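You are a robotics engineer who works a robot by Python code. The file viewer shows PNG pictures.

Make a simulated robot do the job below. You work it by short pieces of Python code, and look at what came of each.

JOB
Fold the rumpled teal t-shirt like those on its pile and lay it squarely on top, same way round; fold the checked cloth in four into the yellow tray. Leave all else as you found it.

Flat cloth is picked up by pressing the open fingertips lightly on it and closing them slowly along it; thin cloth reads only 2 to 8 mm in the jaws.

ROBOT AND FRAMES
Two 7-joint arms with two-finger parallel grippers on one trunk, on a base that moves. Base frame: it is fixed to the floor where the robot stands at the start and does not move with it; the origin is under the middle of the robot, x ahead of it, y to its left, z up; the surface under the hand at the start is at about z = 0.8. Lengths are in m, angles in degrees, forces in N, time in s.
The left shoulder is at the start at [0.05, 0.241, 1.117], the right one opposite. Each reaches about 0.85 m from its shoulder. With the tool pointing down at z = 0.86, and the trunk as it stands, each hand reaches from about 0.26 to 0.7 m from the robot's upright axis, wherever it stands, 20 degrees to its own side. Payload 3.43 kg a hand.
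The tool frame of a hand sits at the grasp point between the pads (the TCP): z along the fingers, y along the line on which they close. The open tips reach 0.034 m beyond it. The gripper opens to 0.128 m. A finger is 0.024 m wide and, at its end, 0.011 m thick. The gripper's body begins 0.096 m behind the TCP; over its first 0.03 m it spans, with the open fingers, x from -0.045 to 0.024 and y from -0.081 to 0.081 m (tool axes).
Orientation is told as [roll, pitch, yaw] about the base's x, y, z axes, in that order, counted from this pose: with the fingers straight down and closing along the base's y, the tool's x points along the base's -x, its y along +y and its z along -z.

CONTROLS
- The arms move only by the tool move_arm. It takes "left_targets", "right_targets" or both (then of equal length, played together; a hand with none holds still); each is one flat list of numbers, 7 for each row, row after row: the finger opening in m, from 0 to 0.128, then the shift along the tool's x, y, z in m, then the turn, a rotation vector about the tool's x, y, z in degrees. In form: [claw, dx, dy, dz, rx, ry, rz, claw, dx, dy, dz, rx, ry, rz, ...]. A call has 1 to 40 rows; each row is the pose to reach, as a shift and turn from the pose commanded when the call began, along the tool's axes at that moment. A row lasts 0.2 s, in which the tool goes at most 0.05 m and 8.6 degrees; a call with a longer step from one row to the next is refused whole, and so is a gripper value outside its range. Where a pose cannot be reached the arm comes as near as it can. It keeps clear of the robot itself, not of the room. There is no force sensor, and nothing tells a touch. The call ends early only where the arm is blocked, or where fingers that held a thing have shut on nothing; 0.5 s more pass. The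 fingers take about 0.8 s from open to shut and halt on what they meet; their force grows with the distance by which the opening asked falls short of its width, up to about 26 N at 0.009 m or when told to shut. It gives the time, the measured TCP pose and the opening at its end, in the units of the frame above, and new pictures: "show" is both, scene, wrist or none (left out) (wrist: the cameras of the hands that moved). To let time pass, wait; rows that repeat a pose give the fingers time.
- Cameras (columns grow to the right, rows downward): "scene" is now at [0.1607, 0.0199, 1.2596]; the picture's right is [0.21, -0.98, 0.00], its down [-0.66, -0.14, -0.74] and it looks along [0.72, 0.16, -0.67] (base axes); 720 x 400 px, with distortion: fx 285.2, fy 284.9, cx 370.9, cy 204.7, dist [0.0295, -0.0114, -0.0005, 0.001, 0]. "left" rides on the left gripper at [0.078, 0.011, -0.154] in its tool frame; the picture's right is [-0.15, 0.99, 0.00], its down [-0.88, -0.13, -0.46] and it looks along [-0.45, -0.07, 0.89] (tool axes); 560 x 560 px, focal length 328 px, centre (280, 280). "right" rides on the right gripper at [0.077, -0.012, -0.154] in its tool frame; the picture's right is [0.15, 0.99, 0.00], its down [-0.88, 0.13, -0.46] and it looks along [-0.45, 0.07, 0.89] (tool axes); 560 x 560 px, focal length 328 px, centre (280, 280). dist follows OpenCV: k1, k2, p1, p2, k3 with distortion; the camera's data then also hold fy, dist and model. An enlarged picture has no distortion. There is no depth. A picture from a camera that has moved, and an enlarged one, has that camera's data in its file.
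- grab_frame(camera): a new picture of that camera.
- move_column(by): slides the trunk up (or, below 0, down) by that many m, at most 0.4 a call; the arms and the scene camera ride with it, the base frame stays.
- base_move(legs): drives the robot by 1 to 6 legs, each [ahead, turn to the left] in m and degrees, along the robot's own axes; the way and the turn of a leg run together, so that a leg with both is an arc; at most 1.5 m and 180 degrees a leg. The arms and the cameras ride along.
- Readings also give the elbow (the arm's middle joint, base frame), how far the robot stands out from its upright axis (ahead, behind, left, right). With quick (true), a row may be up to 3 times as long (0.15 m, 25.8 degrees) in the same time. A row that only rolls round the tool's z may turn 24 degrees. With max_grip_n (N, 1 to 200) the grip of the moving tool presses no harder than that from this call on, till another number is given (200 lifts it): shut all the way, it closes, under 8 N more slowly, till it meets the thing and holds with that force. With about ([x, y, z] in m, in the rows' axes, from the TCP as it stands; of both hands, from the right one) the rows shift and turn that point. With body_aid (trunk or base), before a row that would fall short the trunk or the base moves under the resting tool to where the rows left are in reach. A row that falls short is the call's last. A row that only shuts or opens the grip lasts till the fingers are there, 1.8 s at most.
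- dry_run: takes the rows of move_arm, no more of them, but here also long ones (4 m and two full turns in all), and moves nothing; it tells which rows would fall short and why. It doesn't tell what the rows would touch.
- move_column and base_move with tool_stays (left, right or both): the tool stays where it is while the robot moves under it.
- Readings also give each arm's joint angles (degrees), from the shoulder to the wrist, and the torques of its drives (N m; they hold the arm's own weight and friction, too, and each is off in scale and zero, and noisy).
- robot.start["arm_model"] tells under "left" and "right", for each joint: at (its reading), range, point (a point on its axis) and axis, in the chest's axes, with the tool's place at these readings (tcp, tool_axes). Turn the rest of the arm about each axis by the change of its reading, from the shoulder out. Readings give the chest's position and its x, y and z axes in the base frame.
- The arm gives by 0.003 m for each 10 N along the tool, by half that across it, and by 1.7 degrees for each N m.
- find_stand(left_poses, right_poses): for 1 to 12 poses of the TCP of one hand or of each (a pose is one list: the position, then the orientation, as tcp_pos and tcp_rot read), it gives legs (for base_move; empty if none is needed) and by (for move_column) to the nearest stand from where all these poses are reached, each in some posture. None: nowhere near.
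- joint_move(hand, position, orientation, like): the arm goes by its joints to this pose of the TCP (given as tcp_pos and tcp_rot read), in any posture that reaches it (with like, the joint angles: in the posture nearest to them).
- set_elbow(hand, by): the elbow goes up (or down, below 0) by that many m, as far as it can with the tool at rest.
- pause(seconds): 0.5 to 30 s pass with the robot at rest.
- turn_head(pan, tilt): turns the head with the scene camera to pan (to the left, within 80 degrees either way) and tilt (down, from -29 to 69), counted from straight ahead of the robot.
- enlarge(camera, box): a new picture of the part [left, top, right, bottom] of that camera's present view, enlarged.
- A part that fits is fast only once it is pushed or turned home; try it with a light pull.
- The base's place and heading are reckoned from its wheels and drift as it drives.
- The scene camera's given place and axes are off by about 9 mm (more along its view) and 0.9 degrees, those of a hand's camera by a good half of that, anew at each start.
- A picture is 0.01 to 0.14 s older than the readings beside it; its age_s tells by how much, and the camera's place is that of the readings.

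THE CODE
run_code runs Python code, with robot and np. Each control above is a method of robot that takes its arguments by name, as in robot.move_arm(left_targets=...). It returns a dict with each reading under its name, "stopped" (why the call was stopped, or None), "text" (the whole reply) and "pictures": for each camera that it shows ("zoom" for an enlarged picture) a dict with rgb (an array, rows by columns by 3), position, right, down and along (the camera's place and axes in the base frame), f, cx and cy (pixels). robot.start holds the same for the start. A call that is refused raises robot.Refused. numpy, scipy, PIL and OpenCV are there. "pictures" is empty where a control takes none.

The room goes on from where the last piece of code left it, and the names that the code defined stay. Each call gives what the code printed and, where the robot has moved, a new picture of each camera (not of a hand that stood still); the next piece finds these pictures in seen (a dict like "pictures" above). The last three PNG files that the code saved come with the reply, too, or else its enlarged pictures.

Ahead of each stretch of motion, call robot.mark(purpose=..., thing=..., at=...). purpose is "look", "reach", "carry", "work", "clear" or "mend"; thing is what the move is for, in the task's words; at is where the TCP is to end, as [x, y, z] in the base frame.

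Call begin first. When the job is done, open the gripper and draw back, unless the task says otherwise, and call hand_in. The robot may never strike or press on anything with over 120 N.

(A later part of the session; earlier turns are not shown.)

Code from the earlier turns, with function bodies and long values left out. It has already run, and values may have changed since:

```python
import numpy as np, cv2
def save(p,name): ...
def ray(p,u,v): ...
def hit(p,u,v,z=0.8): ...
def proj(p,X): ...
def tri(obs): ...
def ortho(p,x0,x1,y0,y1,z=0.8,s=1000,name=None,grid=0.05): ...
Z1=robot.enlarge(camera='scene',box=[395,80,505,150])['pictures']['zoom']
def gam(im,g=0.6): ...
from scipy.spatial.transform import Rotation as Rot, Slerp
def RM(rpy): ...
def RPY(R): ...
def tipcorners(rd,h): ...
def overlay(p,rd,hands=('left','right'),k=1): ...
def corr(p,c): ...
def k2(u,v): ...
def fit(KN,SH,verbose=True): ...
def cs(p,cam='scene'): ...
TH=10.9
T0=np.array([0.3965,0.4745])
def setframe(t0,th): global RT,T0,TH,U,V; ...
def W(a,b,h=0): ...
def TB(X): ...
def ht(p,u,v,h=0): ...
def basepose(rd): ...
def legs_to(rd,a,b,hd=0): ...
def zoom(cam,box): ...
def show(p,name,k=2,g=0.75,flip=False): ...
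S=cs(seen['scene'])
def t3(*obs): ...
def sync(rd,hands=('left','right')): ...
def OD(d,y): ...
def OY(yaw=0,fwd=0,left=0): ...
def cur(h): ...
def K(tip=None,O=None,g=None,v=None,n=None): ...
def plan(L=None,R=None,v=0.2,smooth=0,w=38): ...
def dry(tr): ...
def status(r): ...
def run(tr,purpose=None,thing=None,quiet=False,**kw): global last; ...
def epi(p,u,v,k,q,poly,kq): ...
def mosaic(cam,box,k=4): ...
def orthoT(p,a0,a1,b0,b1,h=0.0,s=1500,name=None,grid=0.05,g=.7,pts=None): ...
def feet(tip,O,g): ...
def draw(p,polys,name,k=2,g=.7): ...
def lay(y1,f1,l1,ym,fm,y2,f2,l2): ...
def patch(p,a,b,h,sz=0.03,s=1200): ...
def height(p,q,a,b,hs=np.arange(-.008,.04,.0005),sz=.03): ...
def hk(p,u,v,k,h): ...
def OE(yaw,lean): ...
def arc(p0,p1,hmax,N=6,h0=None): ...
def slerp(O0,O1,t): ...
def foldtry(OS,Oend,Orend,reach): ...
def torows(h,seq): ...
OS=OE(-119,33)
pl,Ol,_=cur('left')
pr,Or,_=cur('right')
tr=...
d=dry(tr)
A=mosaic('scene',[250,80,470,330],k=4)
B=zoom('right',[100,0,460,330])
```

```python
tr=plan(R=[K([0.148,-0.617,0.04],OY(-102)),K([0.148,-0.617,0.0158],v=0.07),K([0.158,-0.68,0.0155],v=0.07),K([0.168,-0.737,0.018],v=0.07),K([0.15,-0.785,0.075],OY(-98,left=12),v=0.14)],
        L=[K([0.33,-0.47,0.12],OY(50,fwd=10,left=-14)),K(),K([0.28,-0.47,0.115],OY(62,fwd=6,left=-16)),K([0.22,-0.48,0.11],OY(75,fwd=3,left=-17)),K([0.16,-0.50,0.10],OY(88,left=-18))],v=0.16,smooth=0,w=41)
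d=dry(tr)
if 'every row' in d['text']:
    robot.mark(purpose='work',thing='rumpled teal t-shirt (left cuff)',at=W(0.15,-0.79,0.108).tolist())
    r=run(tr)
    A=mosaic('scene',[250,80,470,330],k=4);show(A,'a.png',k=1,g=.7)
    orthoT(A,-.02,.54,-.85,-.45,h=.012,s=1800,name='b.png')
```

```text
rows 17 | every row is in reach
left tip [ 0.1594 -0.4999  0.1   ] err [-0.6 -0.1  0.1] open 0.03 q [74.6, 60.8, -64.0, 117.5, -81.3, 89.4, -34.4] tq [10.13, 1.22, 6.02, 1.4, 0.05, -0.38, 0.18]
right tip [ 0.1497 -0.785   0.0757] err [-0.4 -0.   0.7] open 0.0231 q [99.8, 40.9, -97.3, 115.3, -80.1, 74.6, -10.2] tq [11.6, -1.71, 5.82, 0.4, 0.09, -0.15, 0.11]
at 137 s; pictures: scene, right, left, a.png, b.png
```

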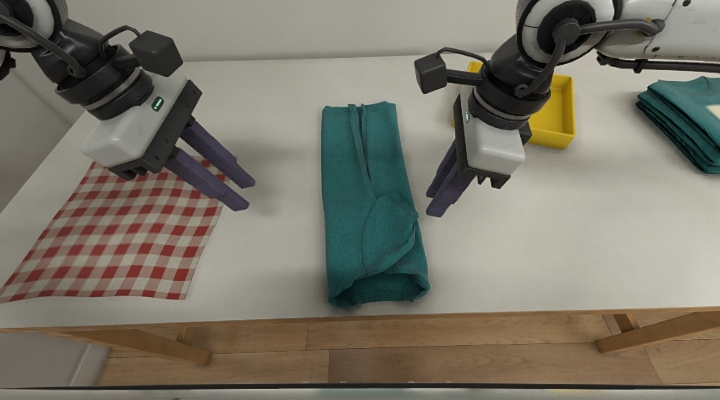

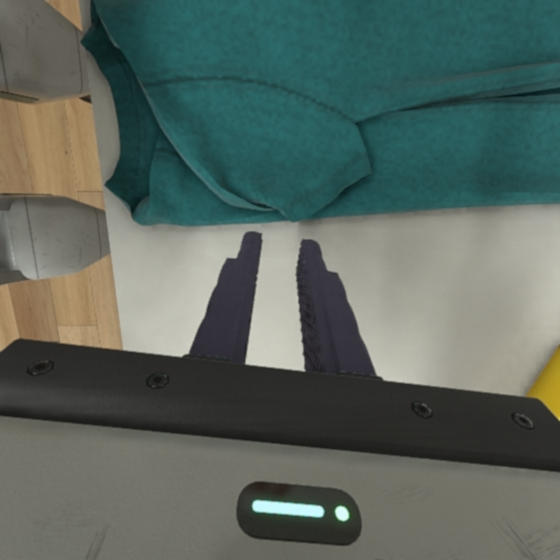

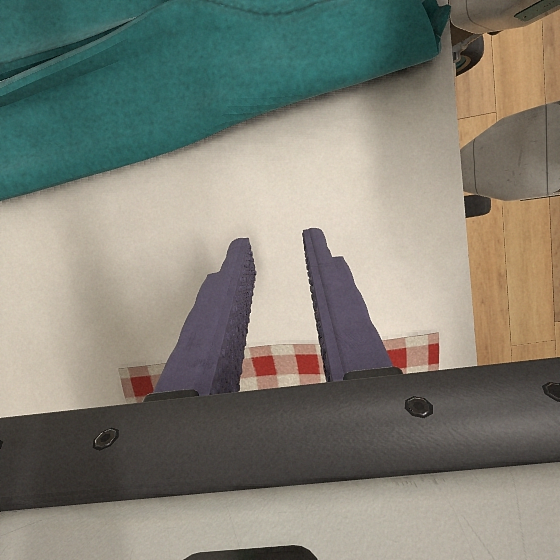

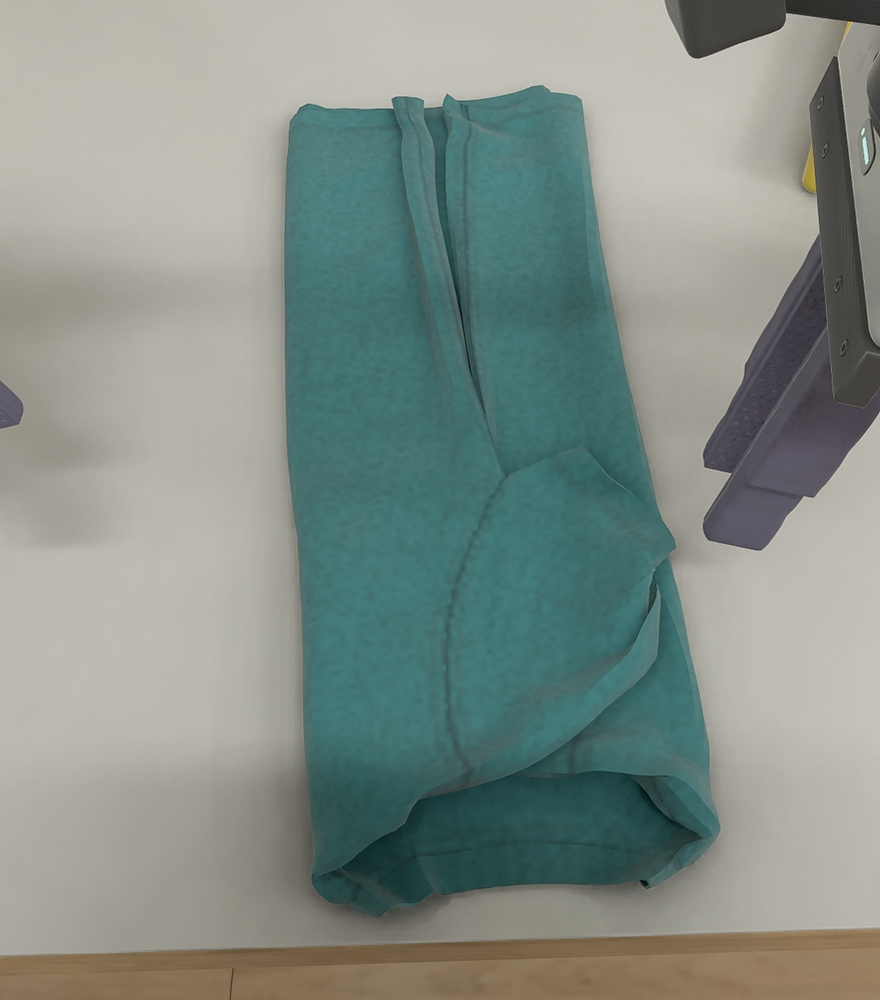

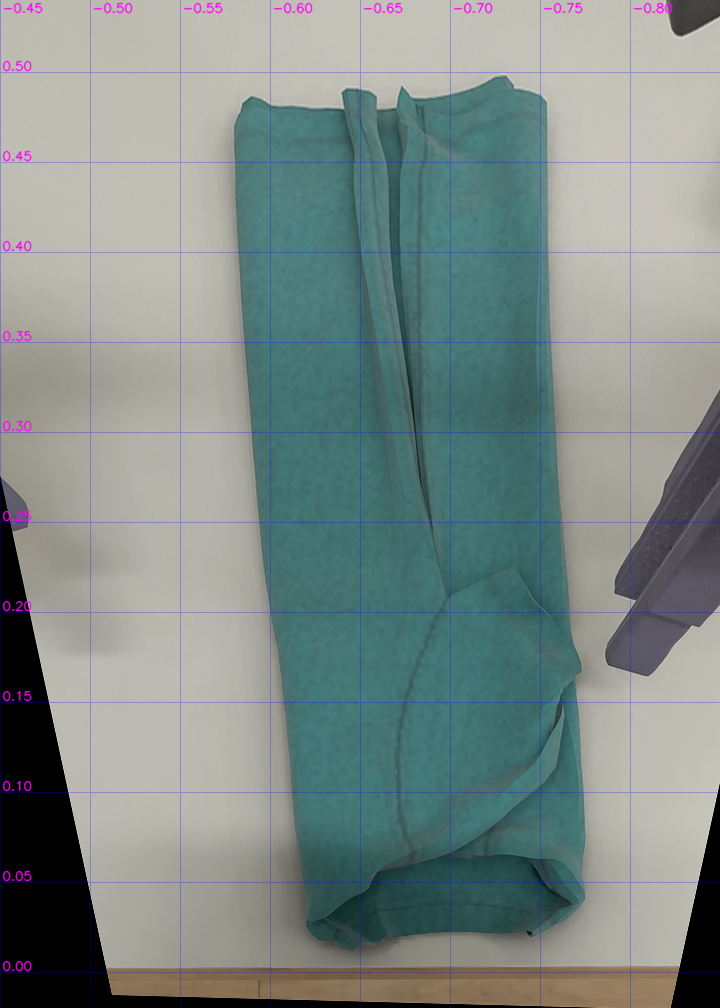

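```python
gl=np.array([0.465,-0.595,0]);gr=np.array([0.471,-0.740,0])
OL=OE(135,33);OR_=OE(-135,35)
reachL=[K([0.32,-0.54,0.09],OY(112,fwd=14,left=-21),0.04),K(gl-OL[:,2]*0.045+[0,0,.008],OL,0.044)]
reachR=[K([0.32,-0.785,0.09],OY(-116,fwd=14,left=19),0.04),K(gr-OR_[:,2]*0.045+[0,0,.008],OR_,0.044)]
OLe=OY(55,fwd=6,left=-24);ORe=OY(-55,fwd=6,left=24)
pa=arc(gl+[0,0,.01],[0.07,-0.624,0.035],0.14,8);pb=arc(gr+[0,0,.01],[0.074,-0.766,0.035],0.14,8)
dry(plan(L=reachL+[K(gl+[0,0,.01])]+[K(q,slerp(OL,OLe,(i+1)/8)) for i,q in enumerate(pa)],R=reachR+[K(gr+[0,0,.01])]+[K(q,slerp(OR_,ORe,(i+1)/8)) for i,q in enumerate(pb)]))
```

```text
rows 27 | every row is in reach
at 137 s; pictures: scene
```

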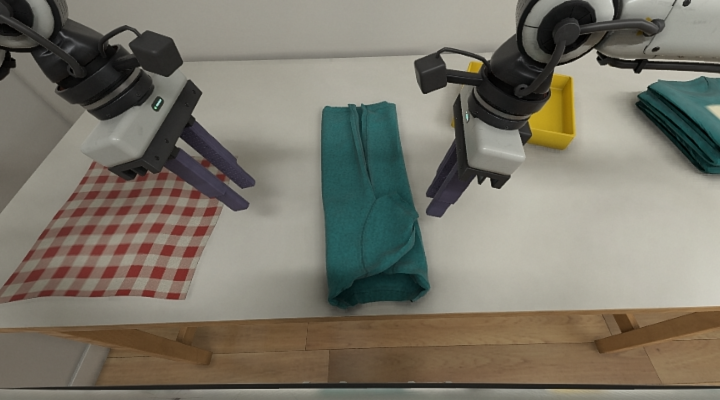

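```python
r=run(plan(L=reachL,R=reachR,smooth=2),'reach','rumpled teal t-shirt (hem corners)')
C=zoom('left',[150,90,410,350]);B=zoom('right',[150,90,410,350])
save(np.hstack([draw(C,feet(gl+[0,0,.0095],OL,.044),None,k=1.4),draw(B,feet(gr+[0,0,.0095],OR_,.044),None,k=1.4)]),'a.png')
```

```text
left tip [ 0.4477 -0.5778  0.0455] err [ 0.1 -0.  -0.2] open 0.0441 q [73.4, 28.2, -67.7, 65.0, -102.6, 63.8, -12.2] tq [16.3, 0.44, 6.03, 3.56, 0.05, -0.66, 0.17]
right tip [ 0.4524 -0.7588  0.0455] err [-0.3 -0.6  0.6] open 0.0441 q [85.5, 22.0, -92.2, 59.9, -85.3, 49.9, -10.9] tq [16.04, -0.76, 5.56, 1.56, 0.07, -0.67, 0.12]
at 140 s; pictures: scene, right, left, a.png
```

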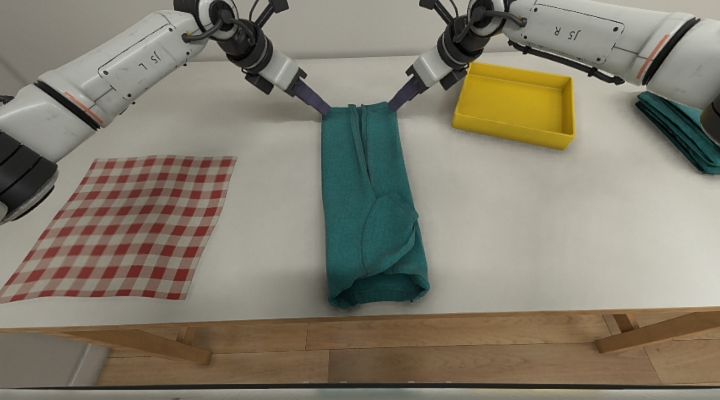

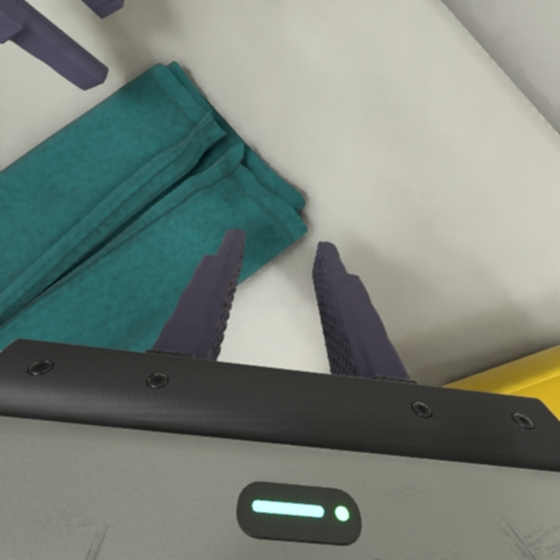

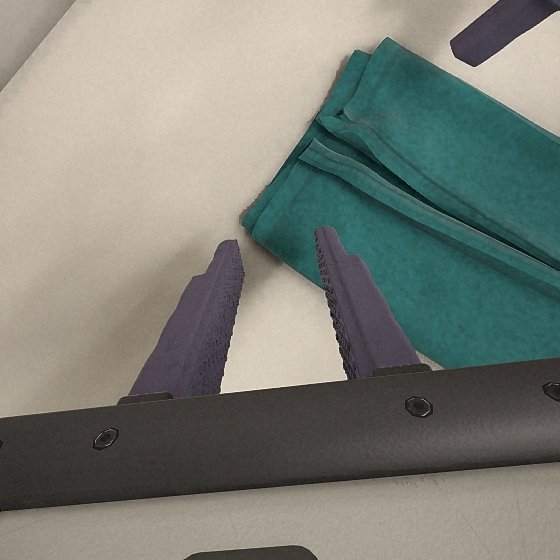

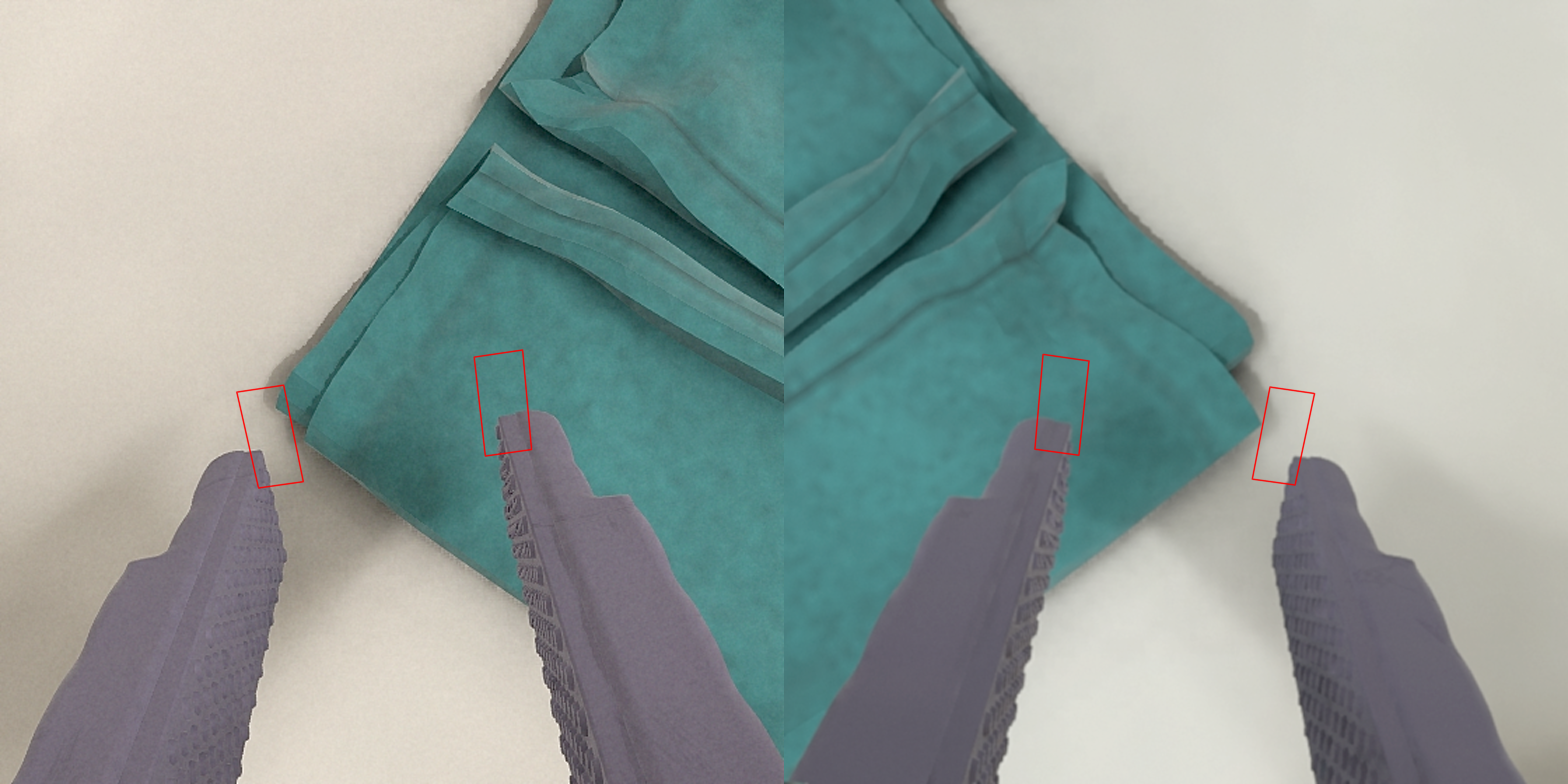

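```python
def tilt(O,dirn,deg):
    """lean the fingers further toward the level direction dirn"""
    d=np.array([dirn[0],dirn[1],0.]);d/=np.linalg.norm(d);return Rot.from_rotvec(np.cross([0,0,-1.],d)*np.radians(deg)).as_matrix()@O
gl=gl+0.007*np.array([.707,.707,0])+0.005*np.array([.707,-.707,0]);gr=gr+0.003*np.array([.707,-.707,0])+0.007*np.array([.707,.707,0])
OL=tilt(OE(135,38),(-1,-1),5);OR_=tilt(OE(-135,40),(-1,1),5)
tr=plan(L=[K(gl-OL[:,2]*0.014+[0,0,.013],OL,v=0.1),K(gl+[0,0,.0095],v=0.05)],R=[K(gr-OR_[:,2]*0.014+[0,0,.013],OR_),K(gr+[0,0,.01])])
d=dry(tr)
if 'every row' in d['text']:
    r=run(tr,'reach','rumpled teal t-shirt (hem corners)')
    r=run(plan(L=[K(g=0.0,n=5)],R=[K(g=0.0)]))
    C=zoom('left',[150,90,410,350]);B=zoom('right',[150,90,410,350])
    save(np.hstack([draw(C,[],None,k=1.4),draw(B,[],None,k=1.4)]),'a.png')
```

```text
rows 4 | every row is in reach
left tip [ 0.4732 -0.5939  0.0117] err [-0.4 -0.1  2. ] open 0.0441 q [69.3, 22.8, -64.2, 51.8, -96.8, 57.0, -23.0] tq [15.3, 0.16, 4.03, 3.87, 0.09, -0.53, 0.16]
right tip [ 0.4778 -0.7376  0.0118] err [-0.3 -0.5  1.8] open 0.0439 q [78.3, 15.3, -86.1, 44.6, -78.1, 46.3, -24.4] tq [14.94, -1.29, 3.86, 2.28, 0.18, -0.51, 0.15]
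left tip [ 0.4732 -0.5963  0.0127] err [-0.2 -2.5  3.1] open 0.004 q [69.6, 22.3, -64.2, 51.3, -96.5, 57.3, -23.1] tq [14.74, 2.47, 3.64, 2.21, -0.54, -0.15, 0.11]
right tip [ 0.4773 -0.7371  0.0125] err [-1.   0.1  2.4] open 0.0027 q [78.4, 15.7, -86.4, 45.6, -78.7, 45.7, -23.3] tq [14.83, 0.31, 3.43, 1.25, -0.11, -0.03, 0.02]
at 144 s; pictures: scene, right, left, a.png
```

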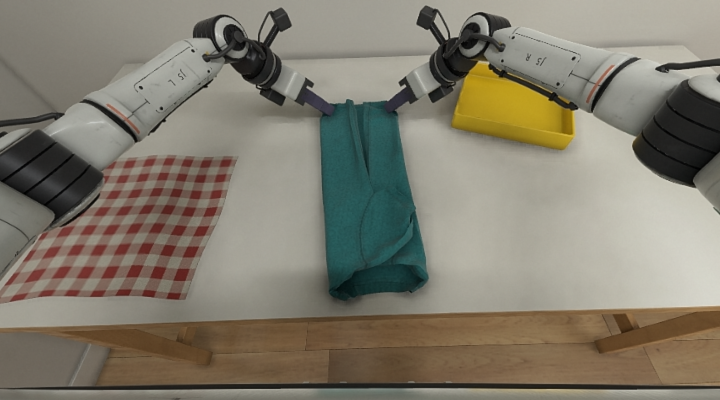

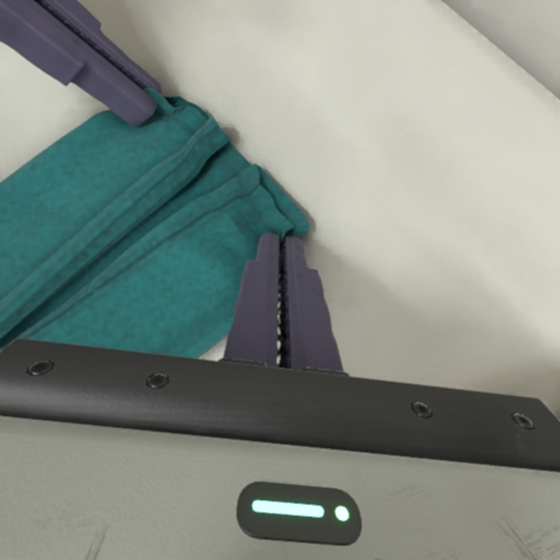

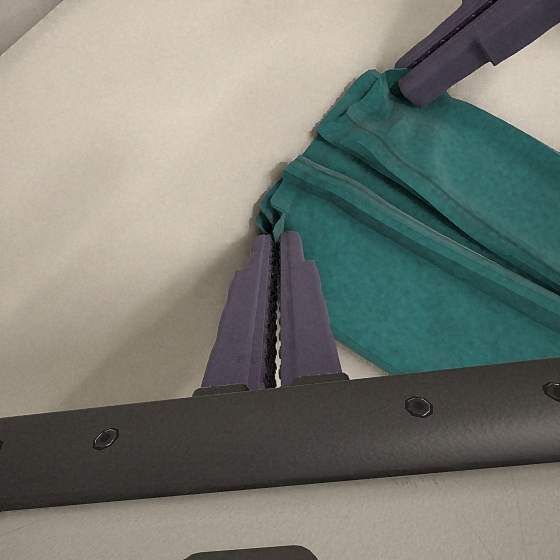

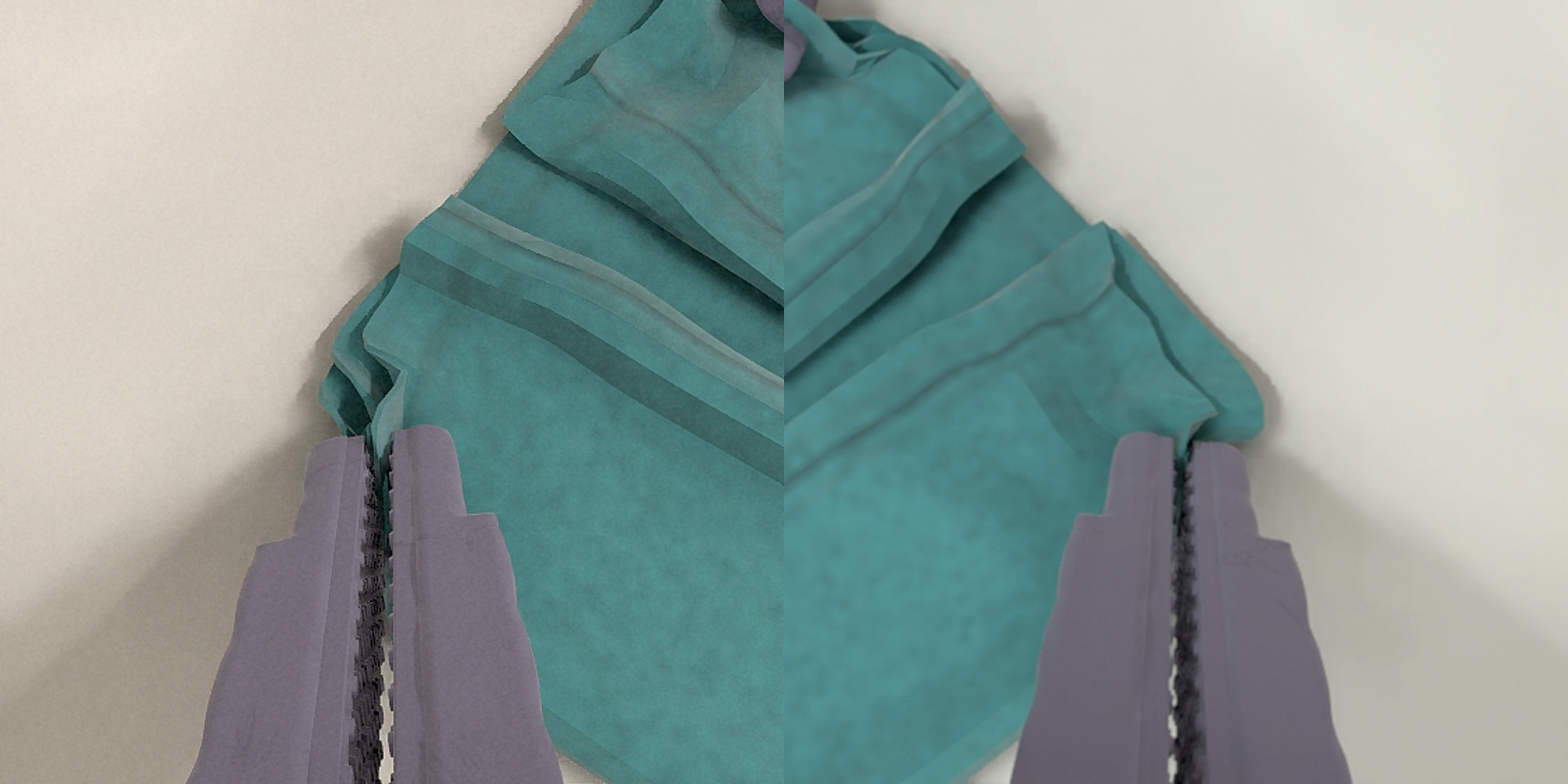

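```python
pl,Ol,_=cur('left');pr,Or,_=cur('right')
tr=plan(L=[K(pl+[-.008,-.002,.035]),K([0.425,-0.602,0.095],slerp(Ol,OLe,0.2))],R=[K(pr+[-.008,-.001,.035]),K([0.43,-0.745,0.095],slerp(Or,ORe,0.2))],v=0.12,smooth=1)
r=run(tr,'work','rumpled teal t-shirt (hem to collar)')
A=mosaic('scene',[250,60,470,330],k=4);show(A,'a.png',k=1,g=.7)
orthoT(A,-.02,.34,-.85,-.50,h=.012,s=2200,name='b.png')
```

```text
left tip [ 0.4247 -0.6025  0.0952] err [-0.3 -0.5  0.2] open 0.0038 q [75.2, 29.9, -64.2, 68.5, -94.8, 67.7, -26.3] tq [15.8, 1.23, 6.12, 3.12, -0.08, -0.57, 0.14]
right tip [ 0.4299 -0.7455  0.0953] err [-0.1 -0.5  0.4] open 0.0027 q [86.5, 25.3, -85.7, 63.1, -78.6, 55.6, -28.2] tq [16.09, -0.38, 5.81, 0.93, 0.08, -0.41, 0.01]
at 145 s; pictures: scene, right, left, a.png, b.png
```

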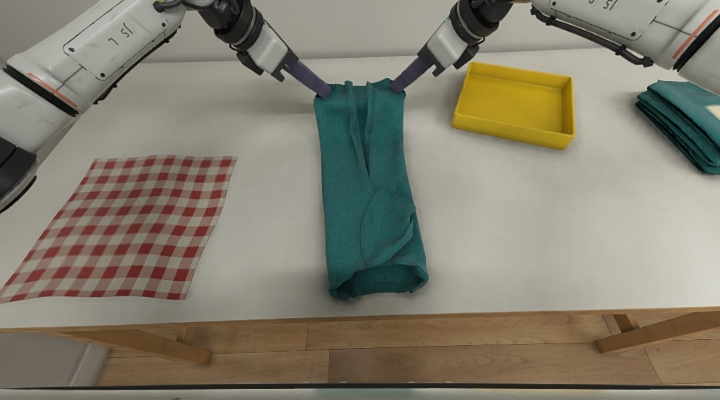

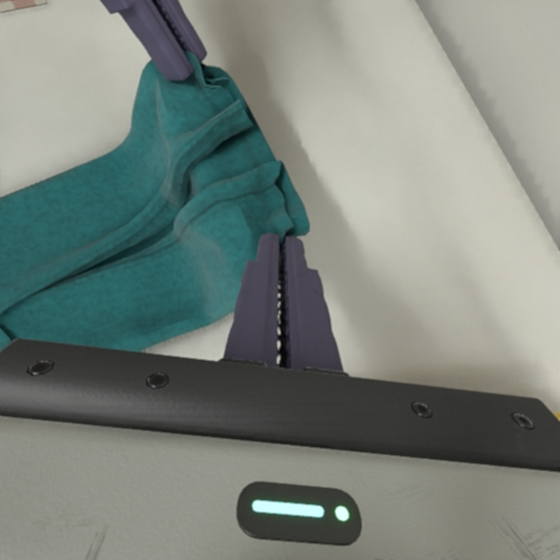

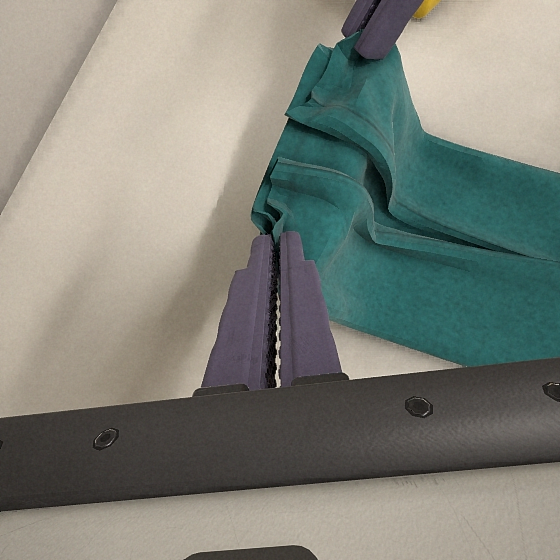

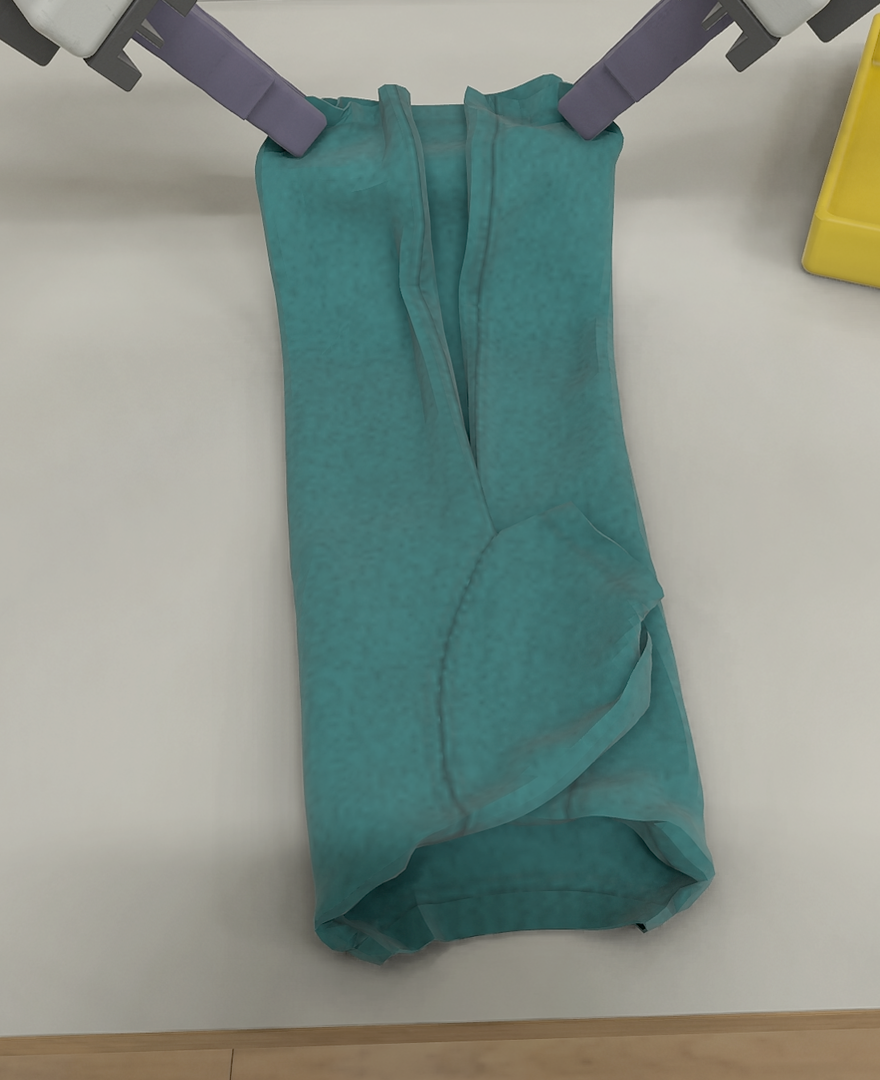

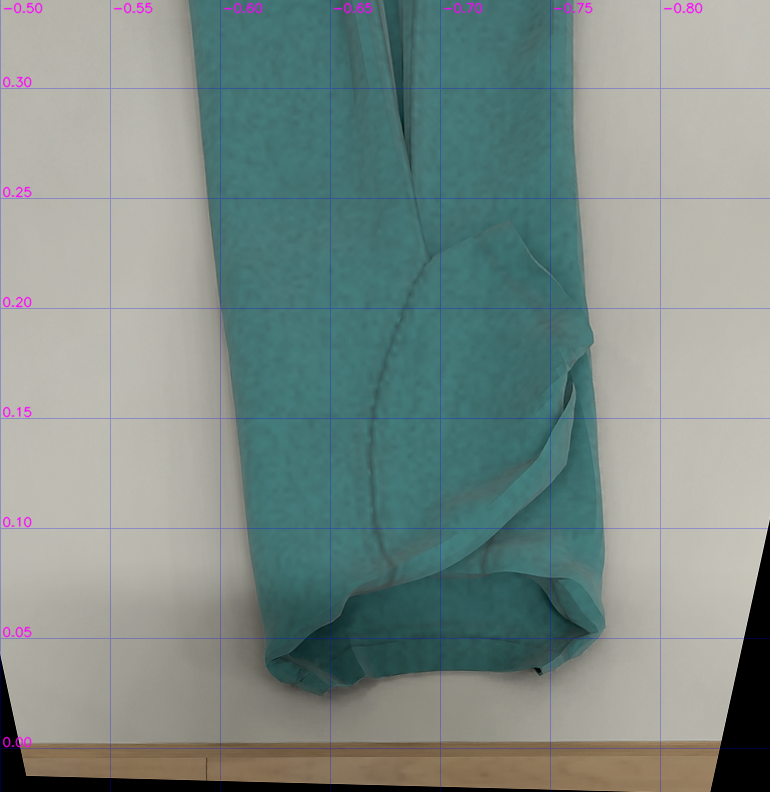

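```python
pl,Ol,_=cur('left');pr,Or,_=cur('right')
prof=[(0.35,0.14),(0.27,0.152),(0.19,0.132),(0.13,0.092),(0.098,0.052)]
Lk=[];Rk=[]
for i,(a_,h_) in enumerate(prof):
    s=(0.425-a_)/(0.425-0.098)
    Lk.append(K([a_-0.003,-0.602+s*(-0.624+0.602),h_],slerp(Ol,OLe,(i+1)/5)));Rk.append(K([a_+0.007,-0.745+s*(-0.766+0.745),h_],slerp(Or,ORe,(i+1)/5)))
tr=plan(L=Lk,R=Rk,v=0.15,smooth=1)
d=dry(tr)
if 'every row' in d['text']:
    r=run(tr,'work','rumpled teal t-shirt (hem to collar)')
    A=mosaic('scene',[270,140,470,330],k=5);show(A,'a.png',k=1,g=.7)
    orthoT(A,-.02,.34,-.85,-.50,h=.02,s=2200,name='b.png')
```

```text
rows 15 | every row is in reach
left tip [ 0.0947 -0.6247  0.0515] err [-0.4 -0.7 -0.5] open 0.0038 q [68.0, 50.2, -71.8, 135.9, -102.6, 76.1, -41.2] tq [10.1, 0.78, 5.55, 1.68, 0.0, -0.37, 0.1]
right tip [ 0.1042 -0.7656  0.0526] err [-0.6  0.4  0.5] open 0.0027 q [88.6, 52.5, -93.2, 132.3, -94.6, 62.6, -46.2] tq [8.81, -1.38, 5.06, 1.19, 0.11, -0.2, 0.04]
at 153 s; pictures: scene, right, left, a.png, b.png
```

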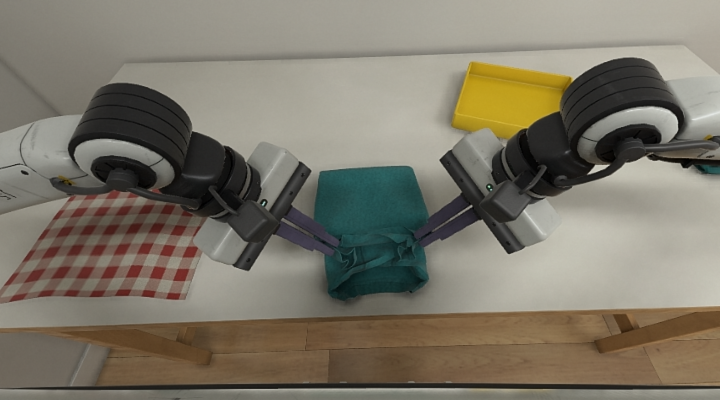

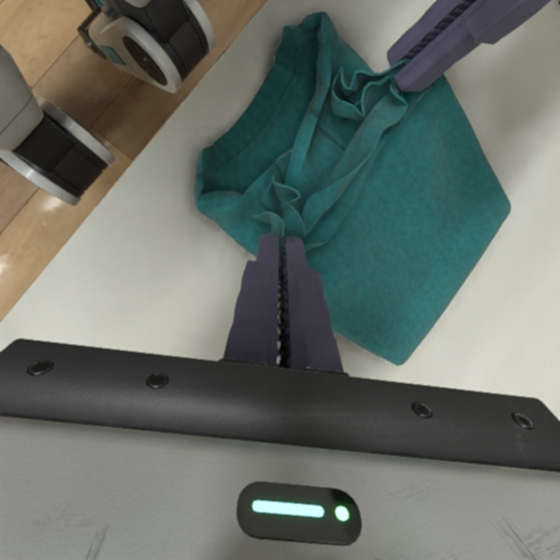

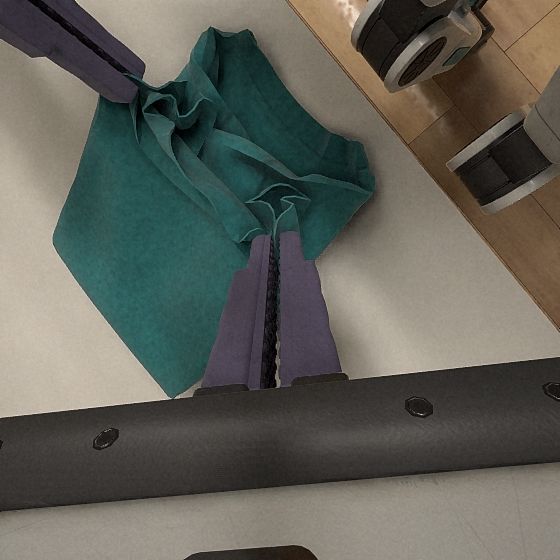

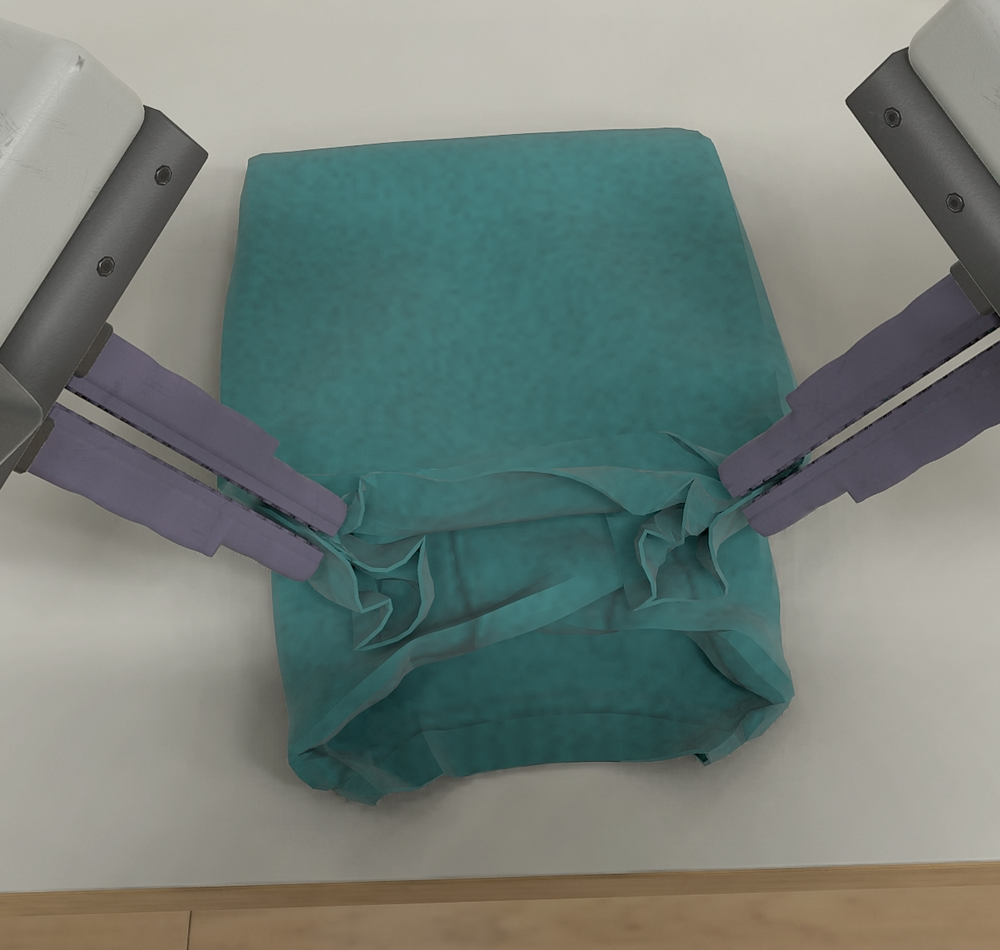

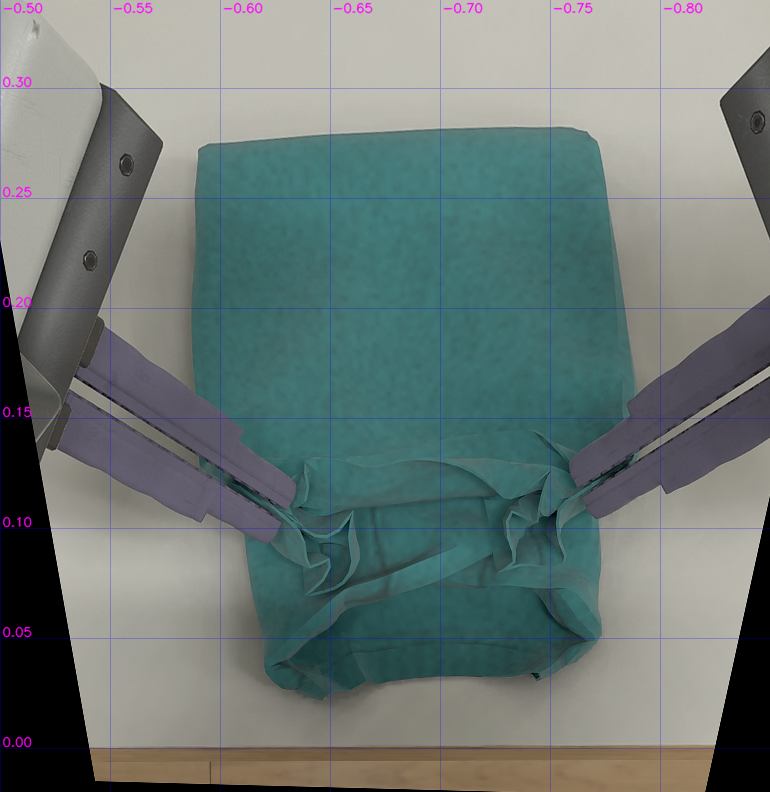

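```python
tr=plan(L=[K([0.078,-0.626,0.044],OY(55,fwd=3,left=-24)),K([0.068,-0.627,0.033],OY(55,fwd=2,left=-24))],R=[K([0.087,-0.768,0.044],OY(-55,fwd=3,left=24)),K([0.077,-0.769,0.033],OY(-55,fwd=2,left=24))],v=0.06)
d=dry(tr)
if 'every row' in d['text']:
    r=run(tr,'work','rumpled teal t-shirt (hem to collar)')
    A=mosaic('scene',[270,140,470,330],k=5);show(A,'a.png',k=1,g=.7)
    orthoT(A,-.02,.34,-.85,-.50,h=.02,s=2200,name='b.png')
```

```text
rows 4 | every row is in reach
left tip [ 0.068  -0.6276  0.033 ] err [-0.  -0.6 -0. ] open 0.0038 q [65.4, 50.1, -73.4, 137.0, -102.5, 75.3, -40.4] tq [8.45, 1.01, 5.1, 2.78, -0.04, -0.44, 0.09]
right tip [ 0.0768 -0.7693  0.0334] err [-0.3 -0.3  0.4] open 0.0027 q [87.3, 53.7, -96.0, 134.3, -94.4, 61.2, -46.0] tq [8.35, -1.41, 5.03, 1.65, 0.24, -0.19, 0.03]
at 162 s; pictures: scene, right, left, a.png, b.png
```

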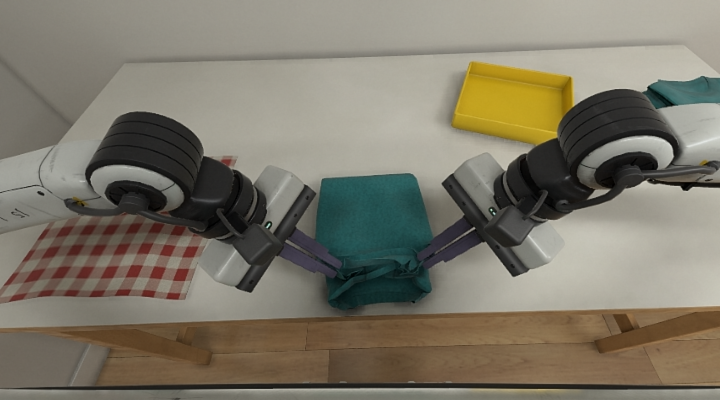

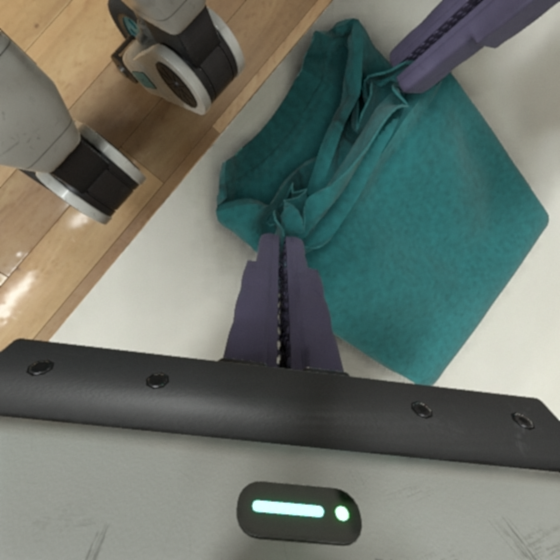

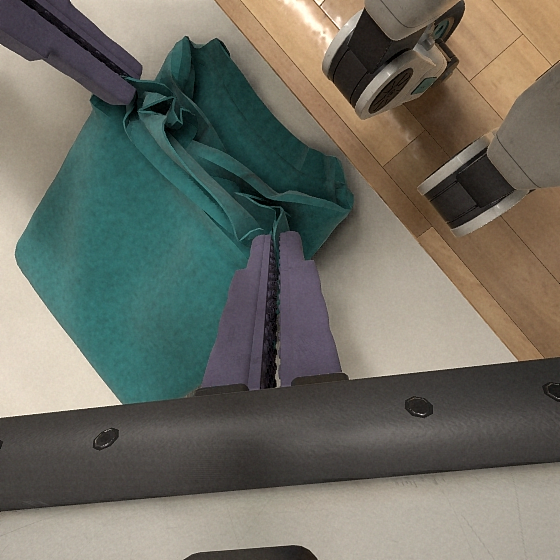

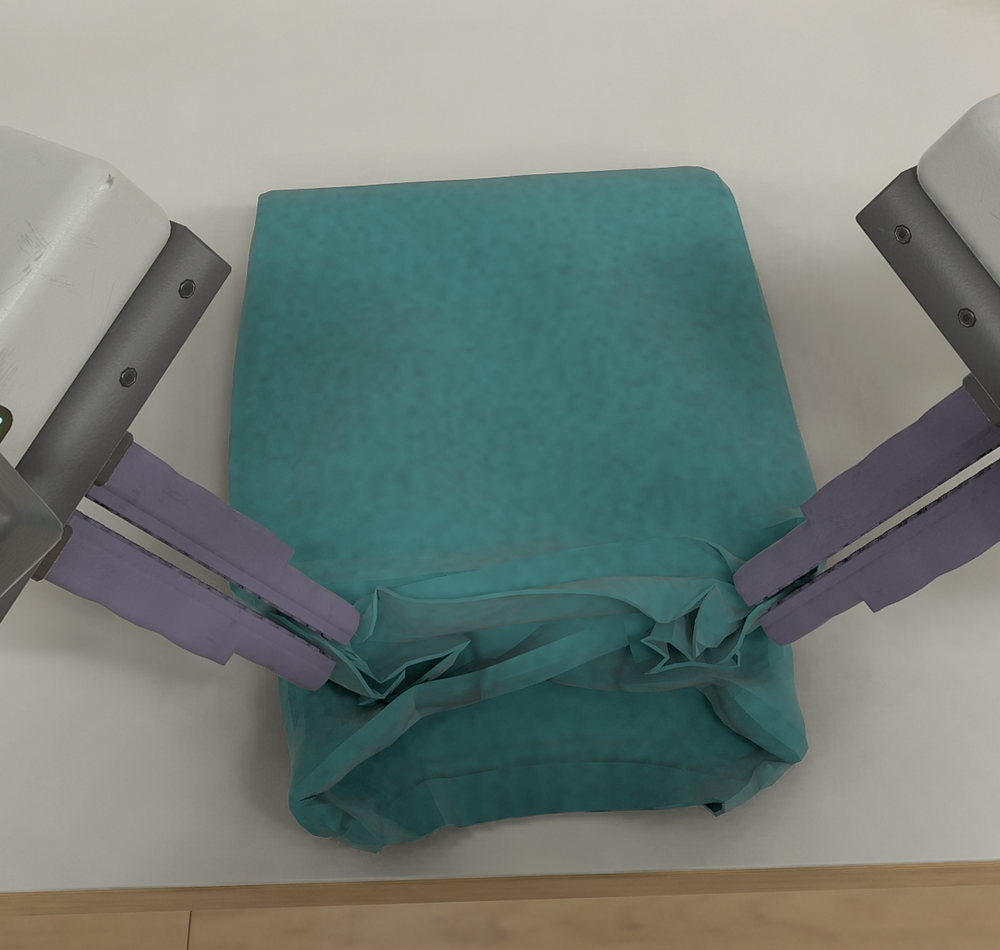

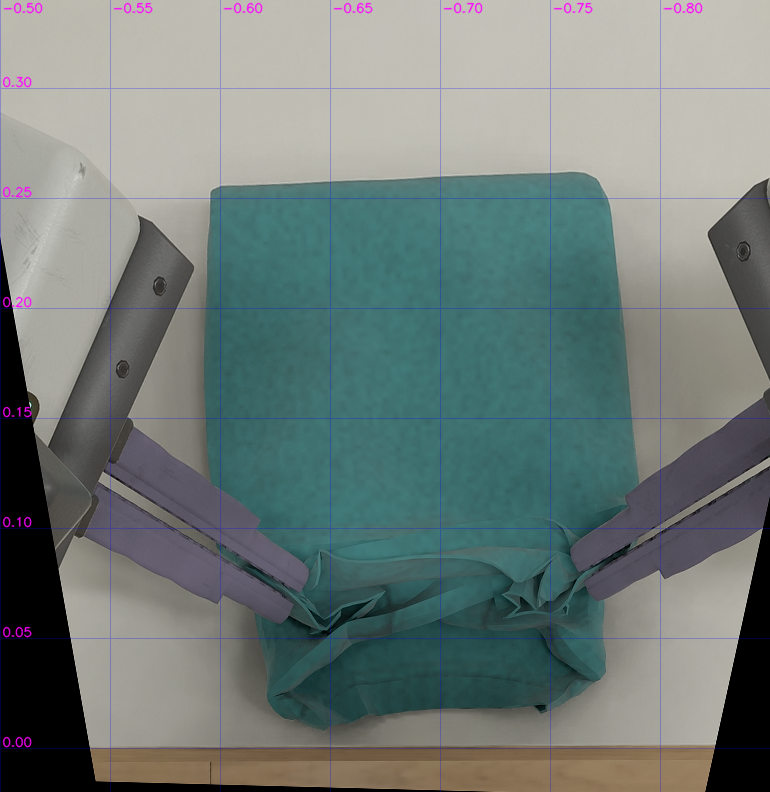

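```python
def reframe(p,old,new):
    """re-express a picture's camera after the table frame was re-anchored"""
    (t0,th0),(t1,th1)=old,new;Rz=Rot.from_euler('z',th1-th0,degrees=True).as_matrix();q=dict(p)
    q['position']=Rz@(np.array(p['position'])-[t0[0],t0[1],0])+[t1[0],t1[1],0]
    for k_ in('right','down','along'): q[k_]=Rz@np.array(p[k_])
    return q
F0=(np.array([0.3965,0.4745]),10.9);F1=(T0.copy(),TH)
z1=reframe(cs(Z1),F0,F1)
Zp=zoom('scene',[610,60,720,130]);show(Zp,'a.png',k=2,g=.6)
save(np.hstack([orthoT(z1,.2,.52,-1.56,-1.26,h=h_,s=2200,grid=.02) for h_ in(.058,.066)]),'b.png')
show(S,'c.png',k=2,g=.7)
```

```text
at 165 s; pictures: a.png, b.png, c.png
```

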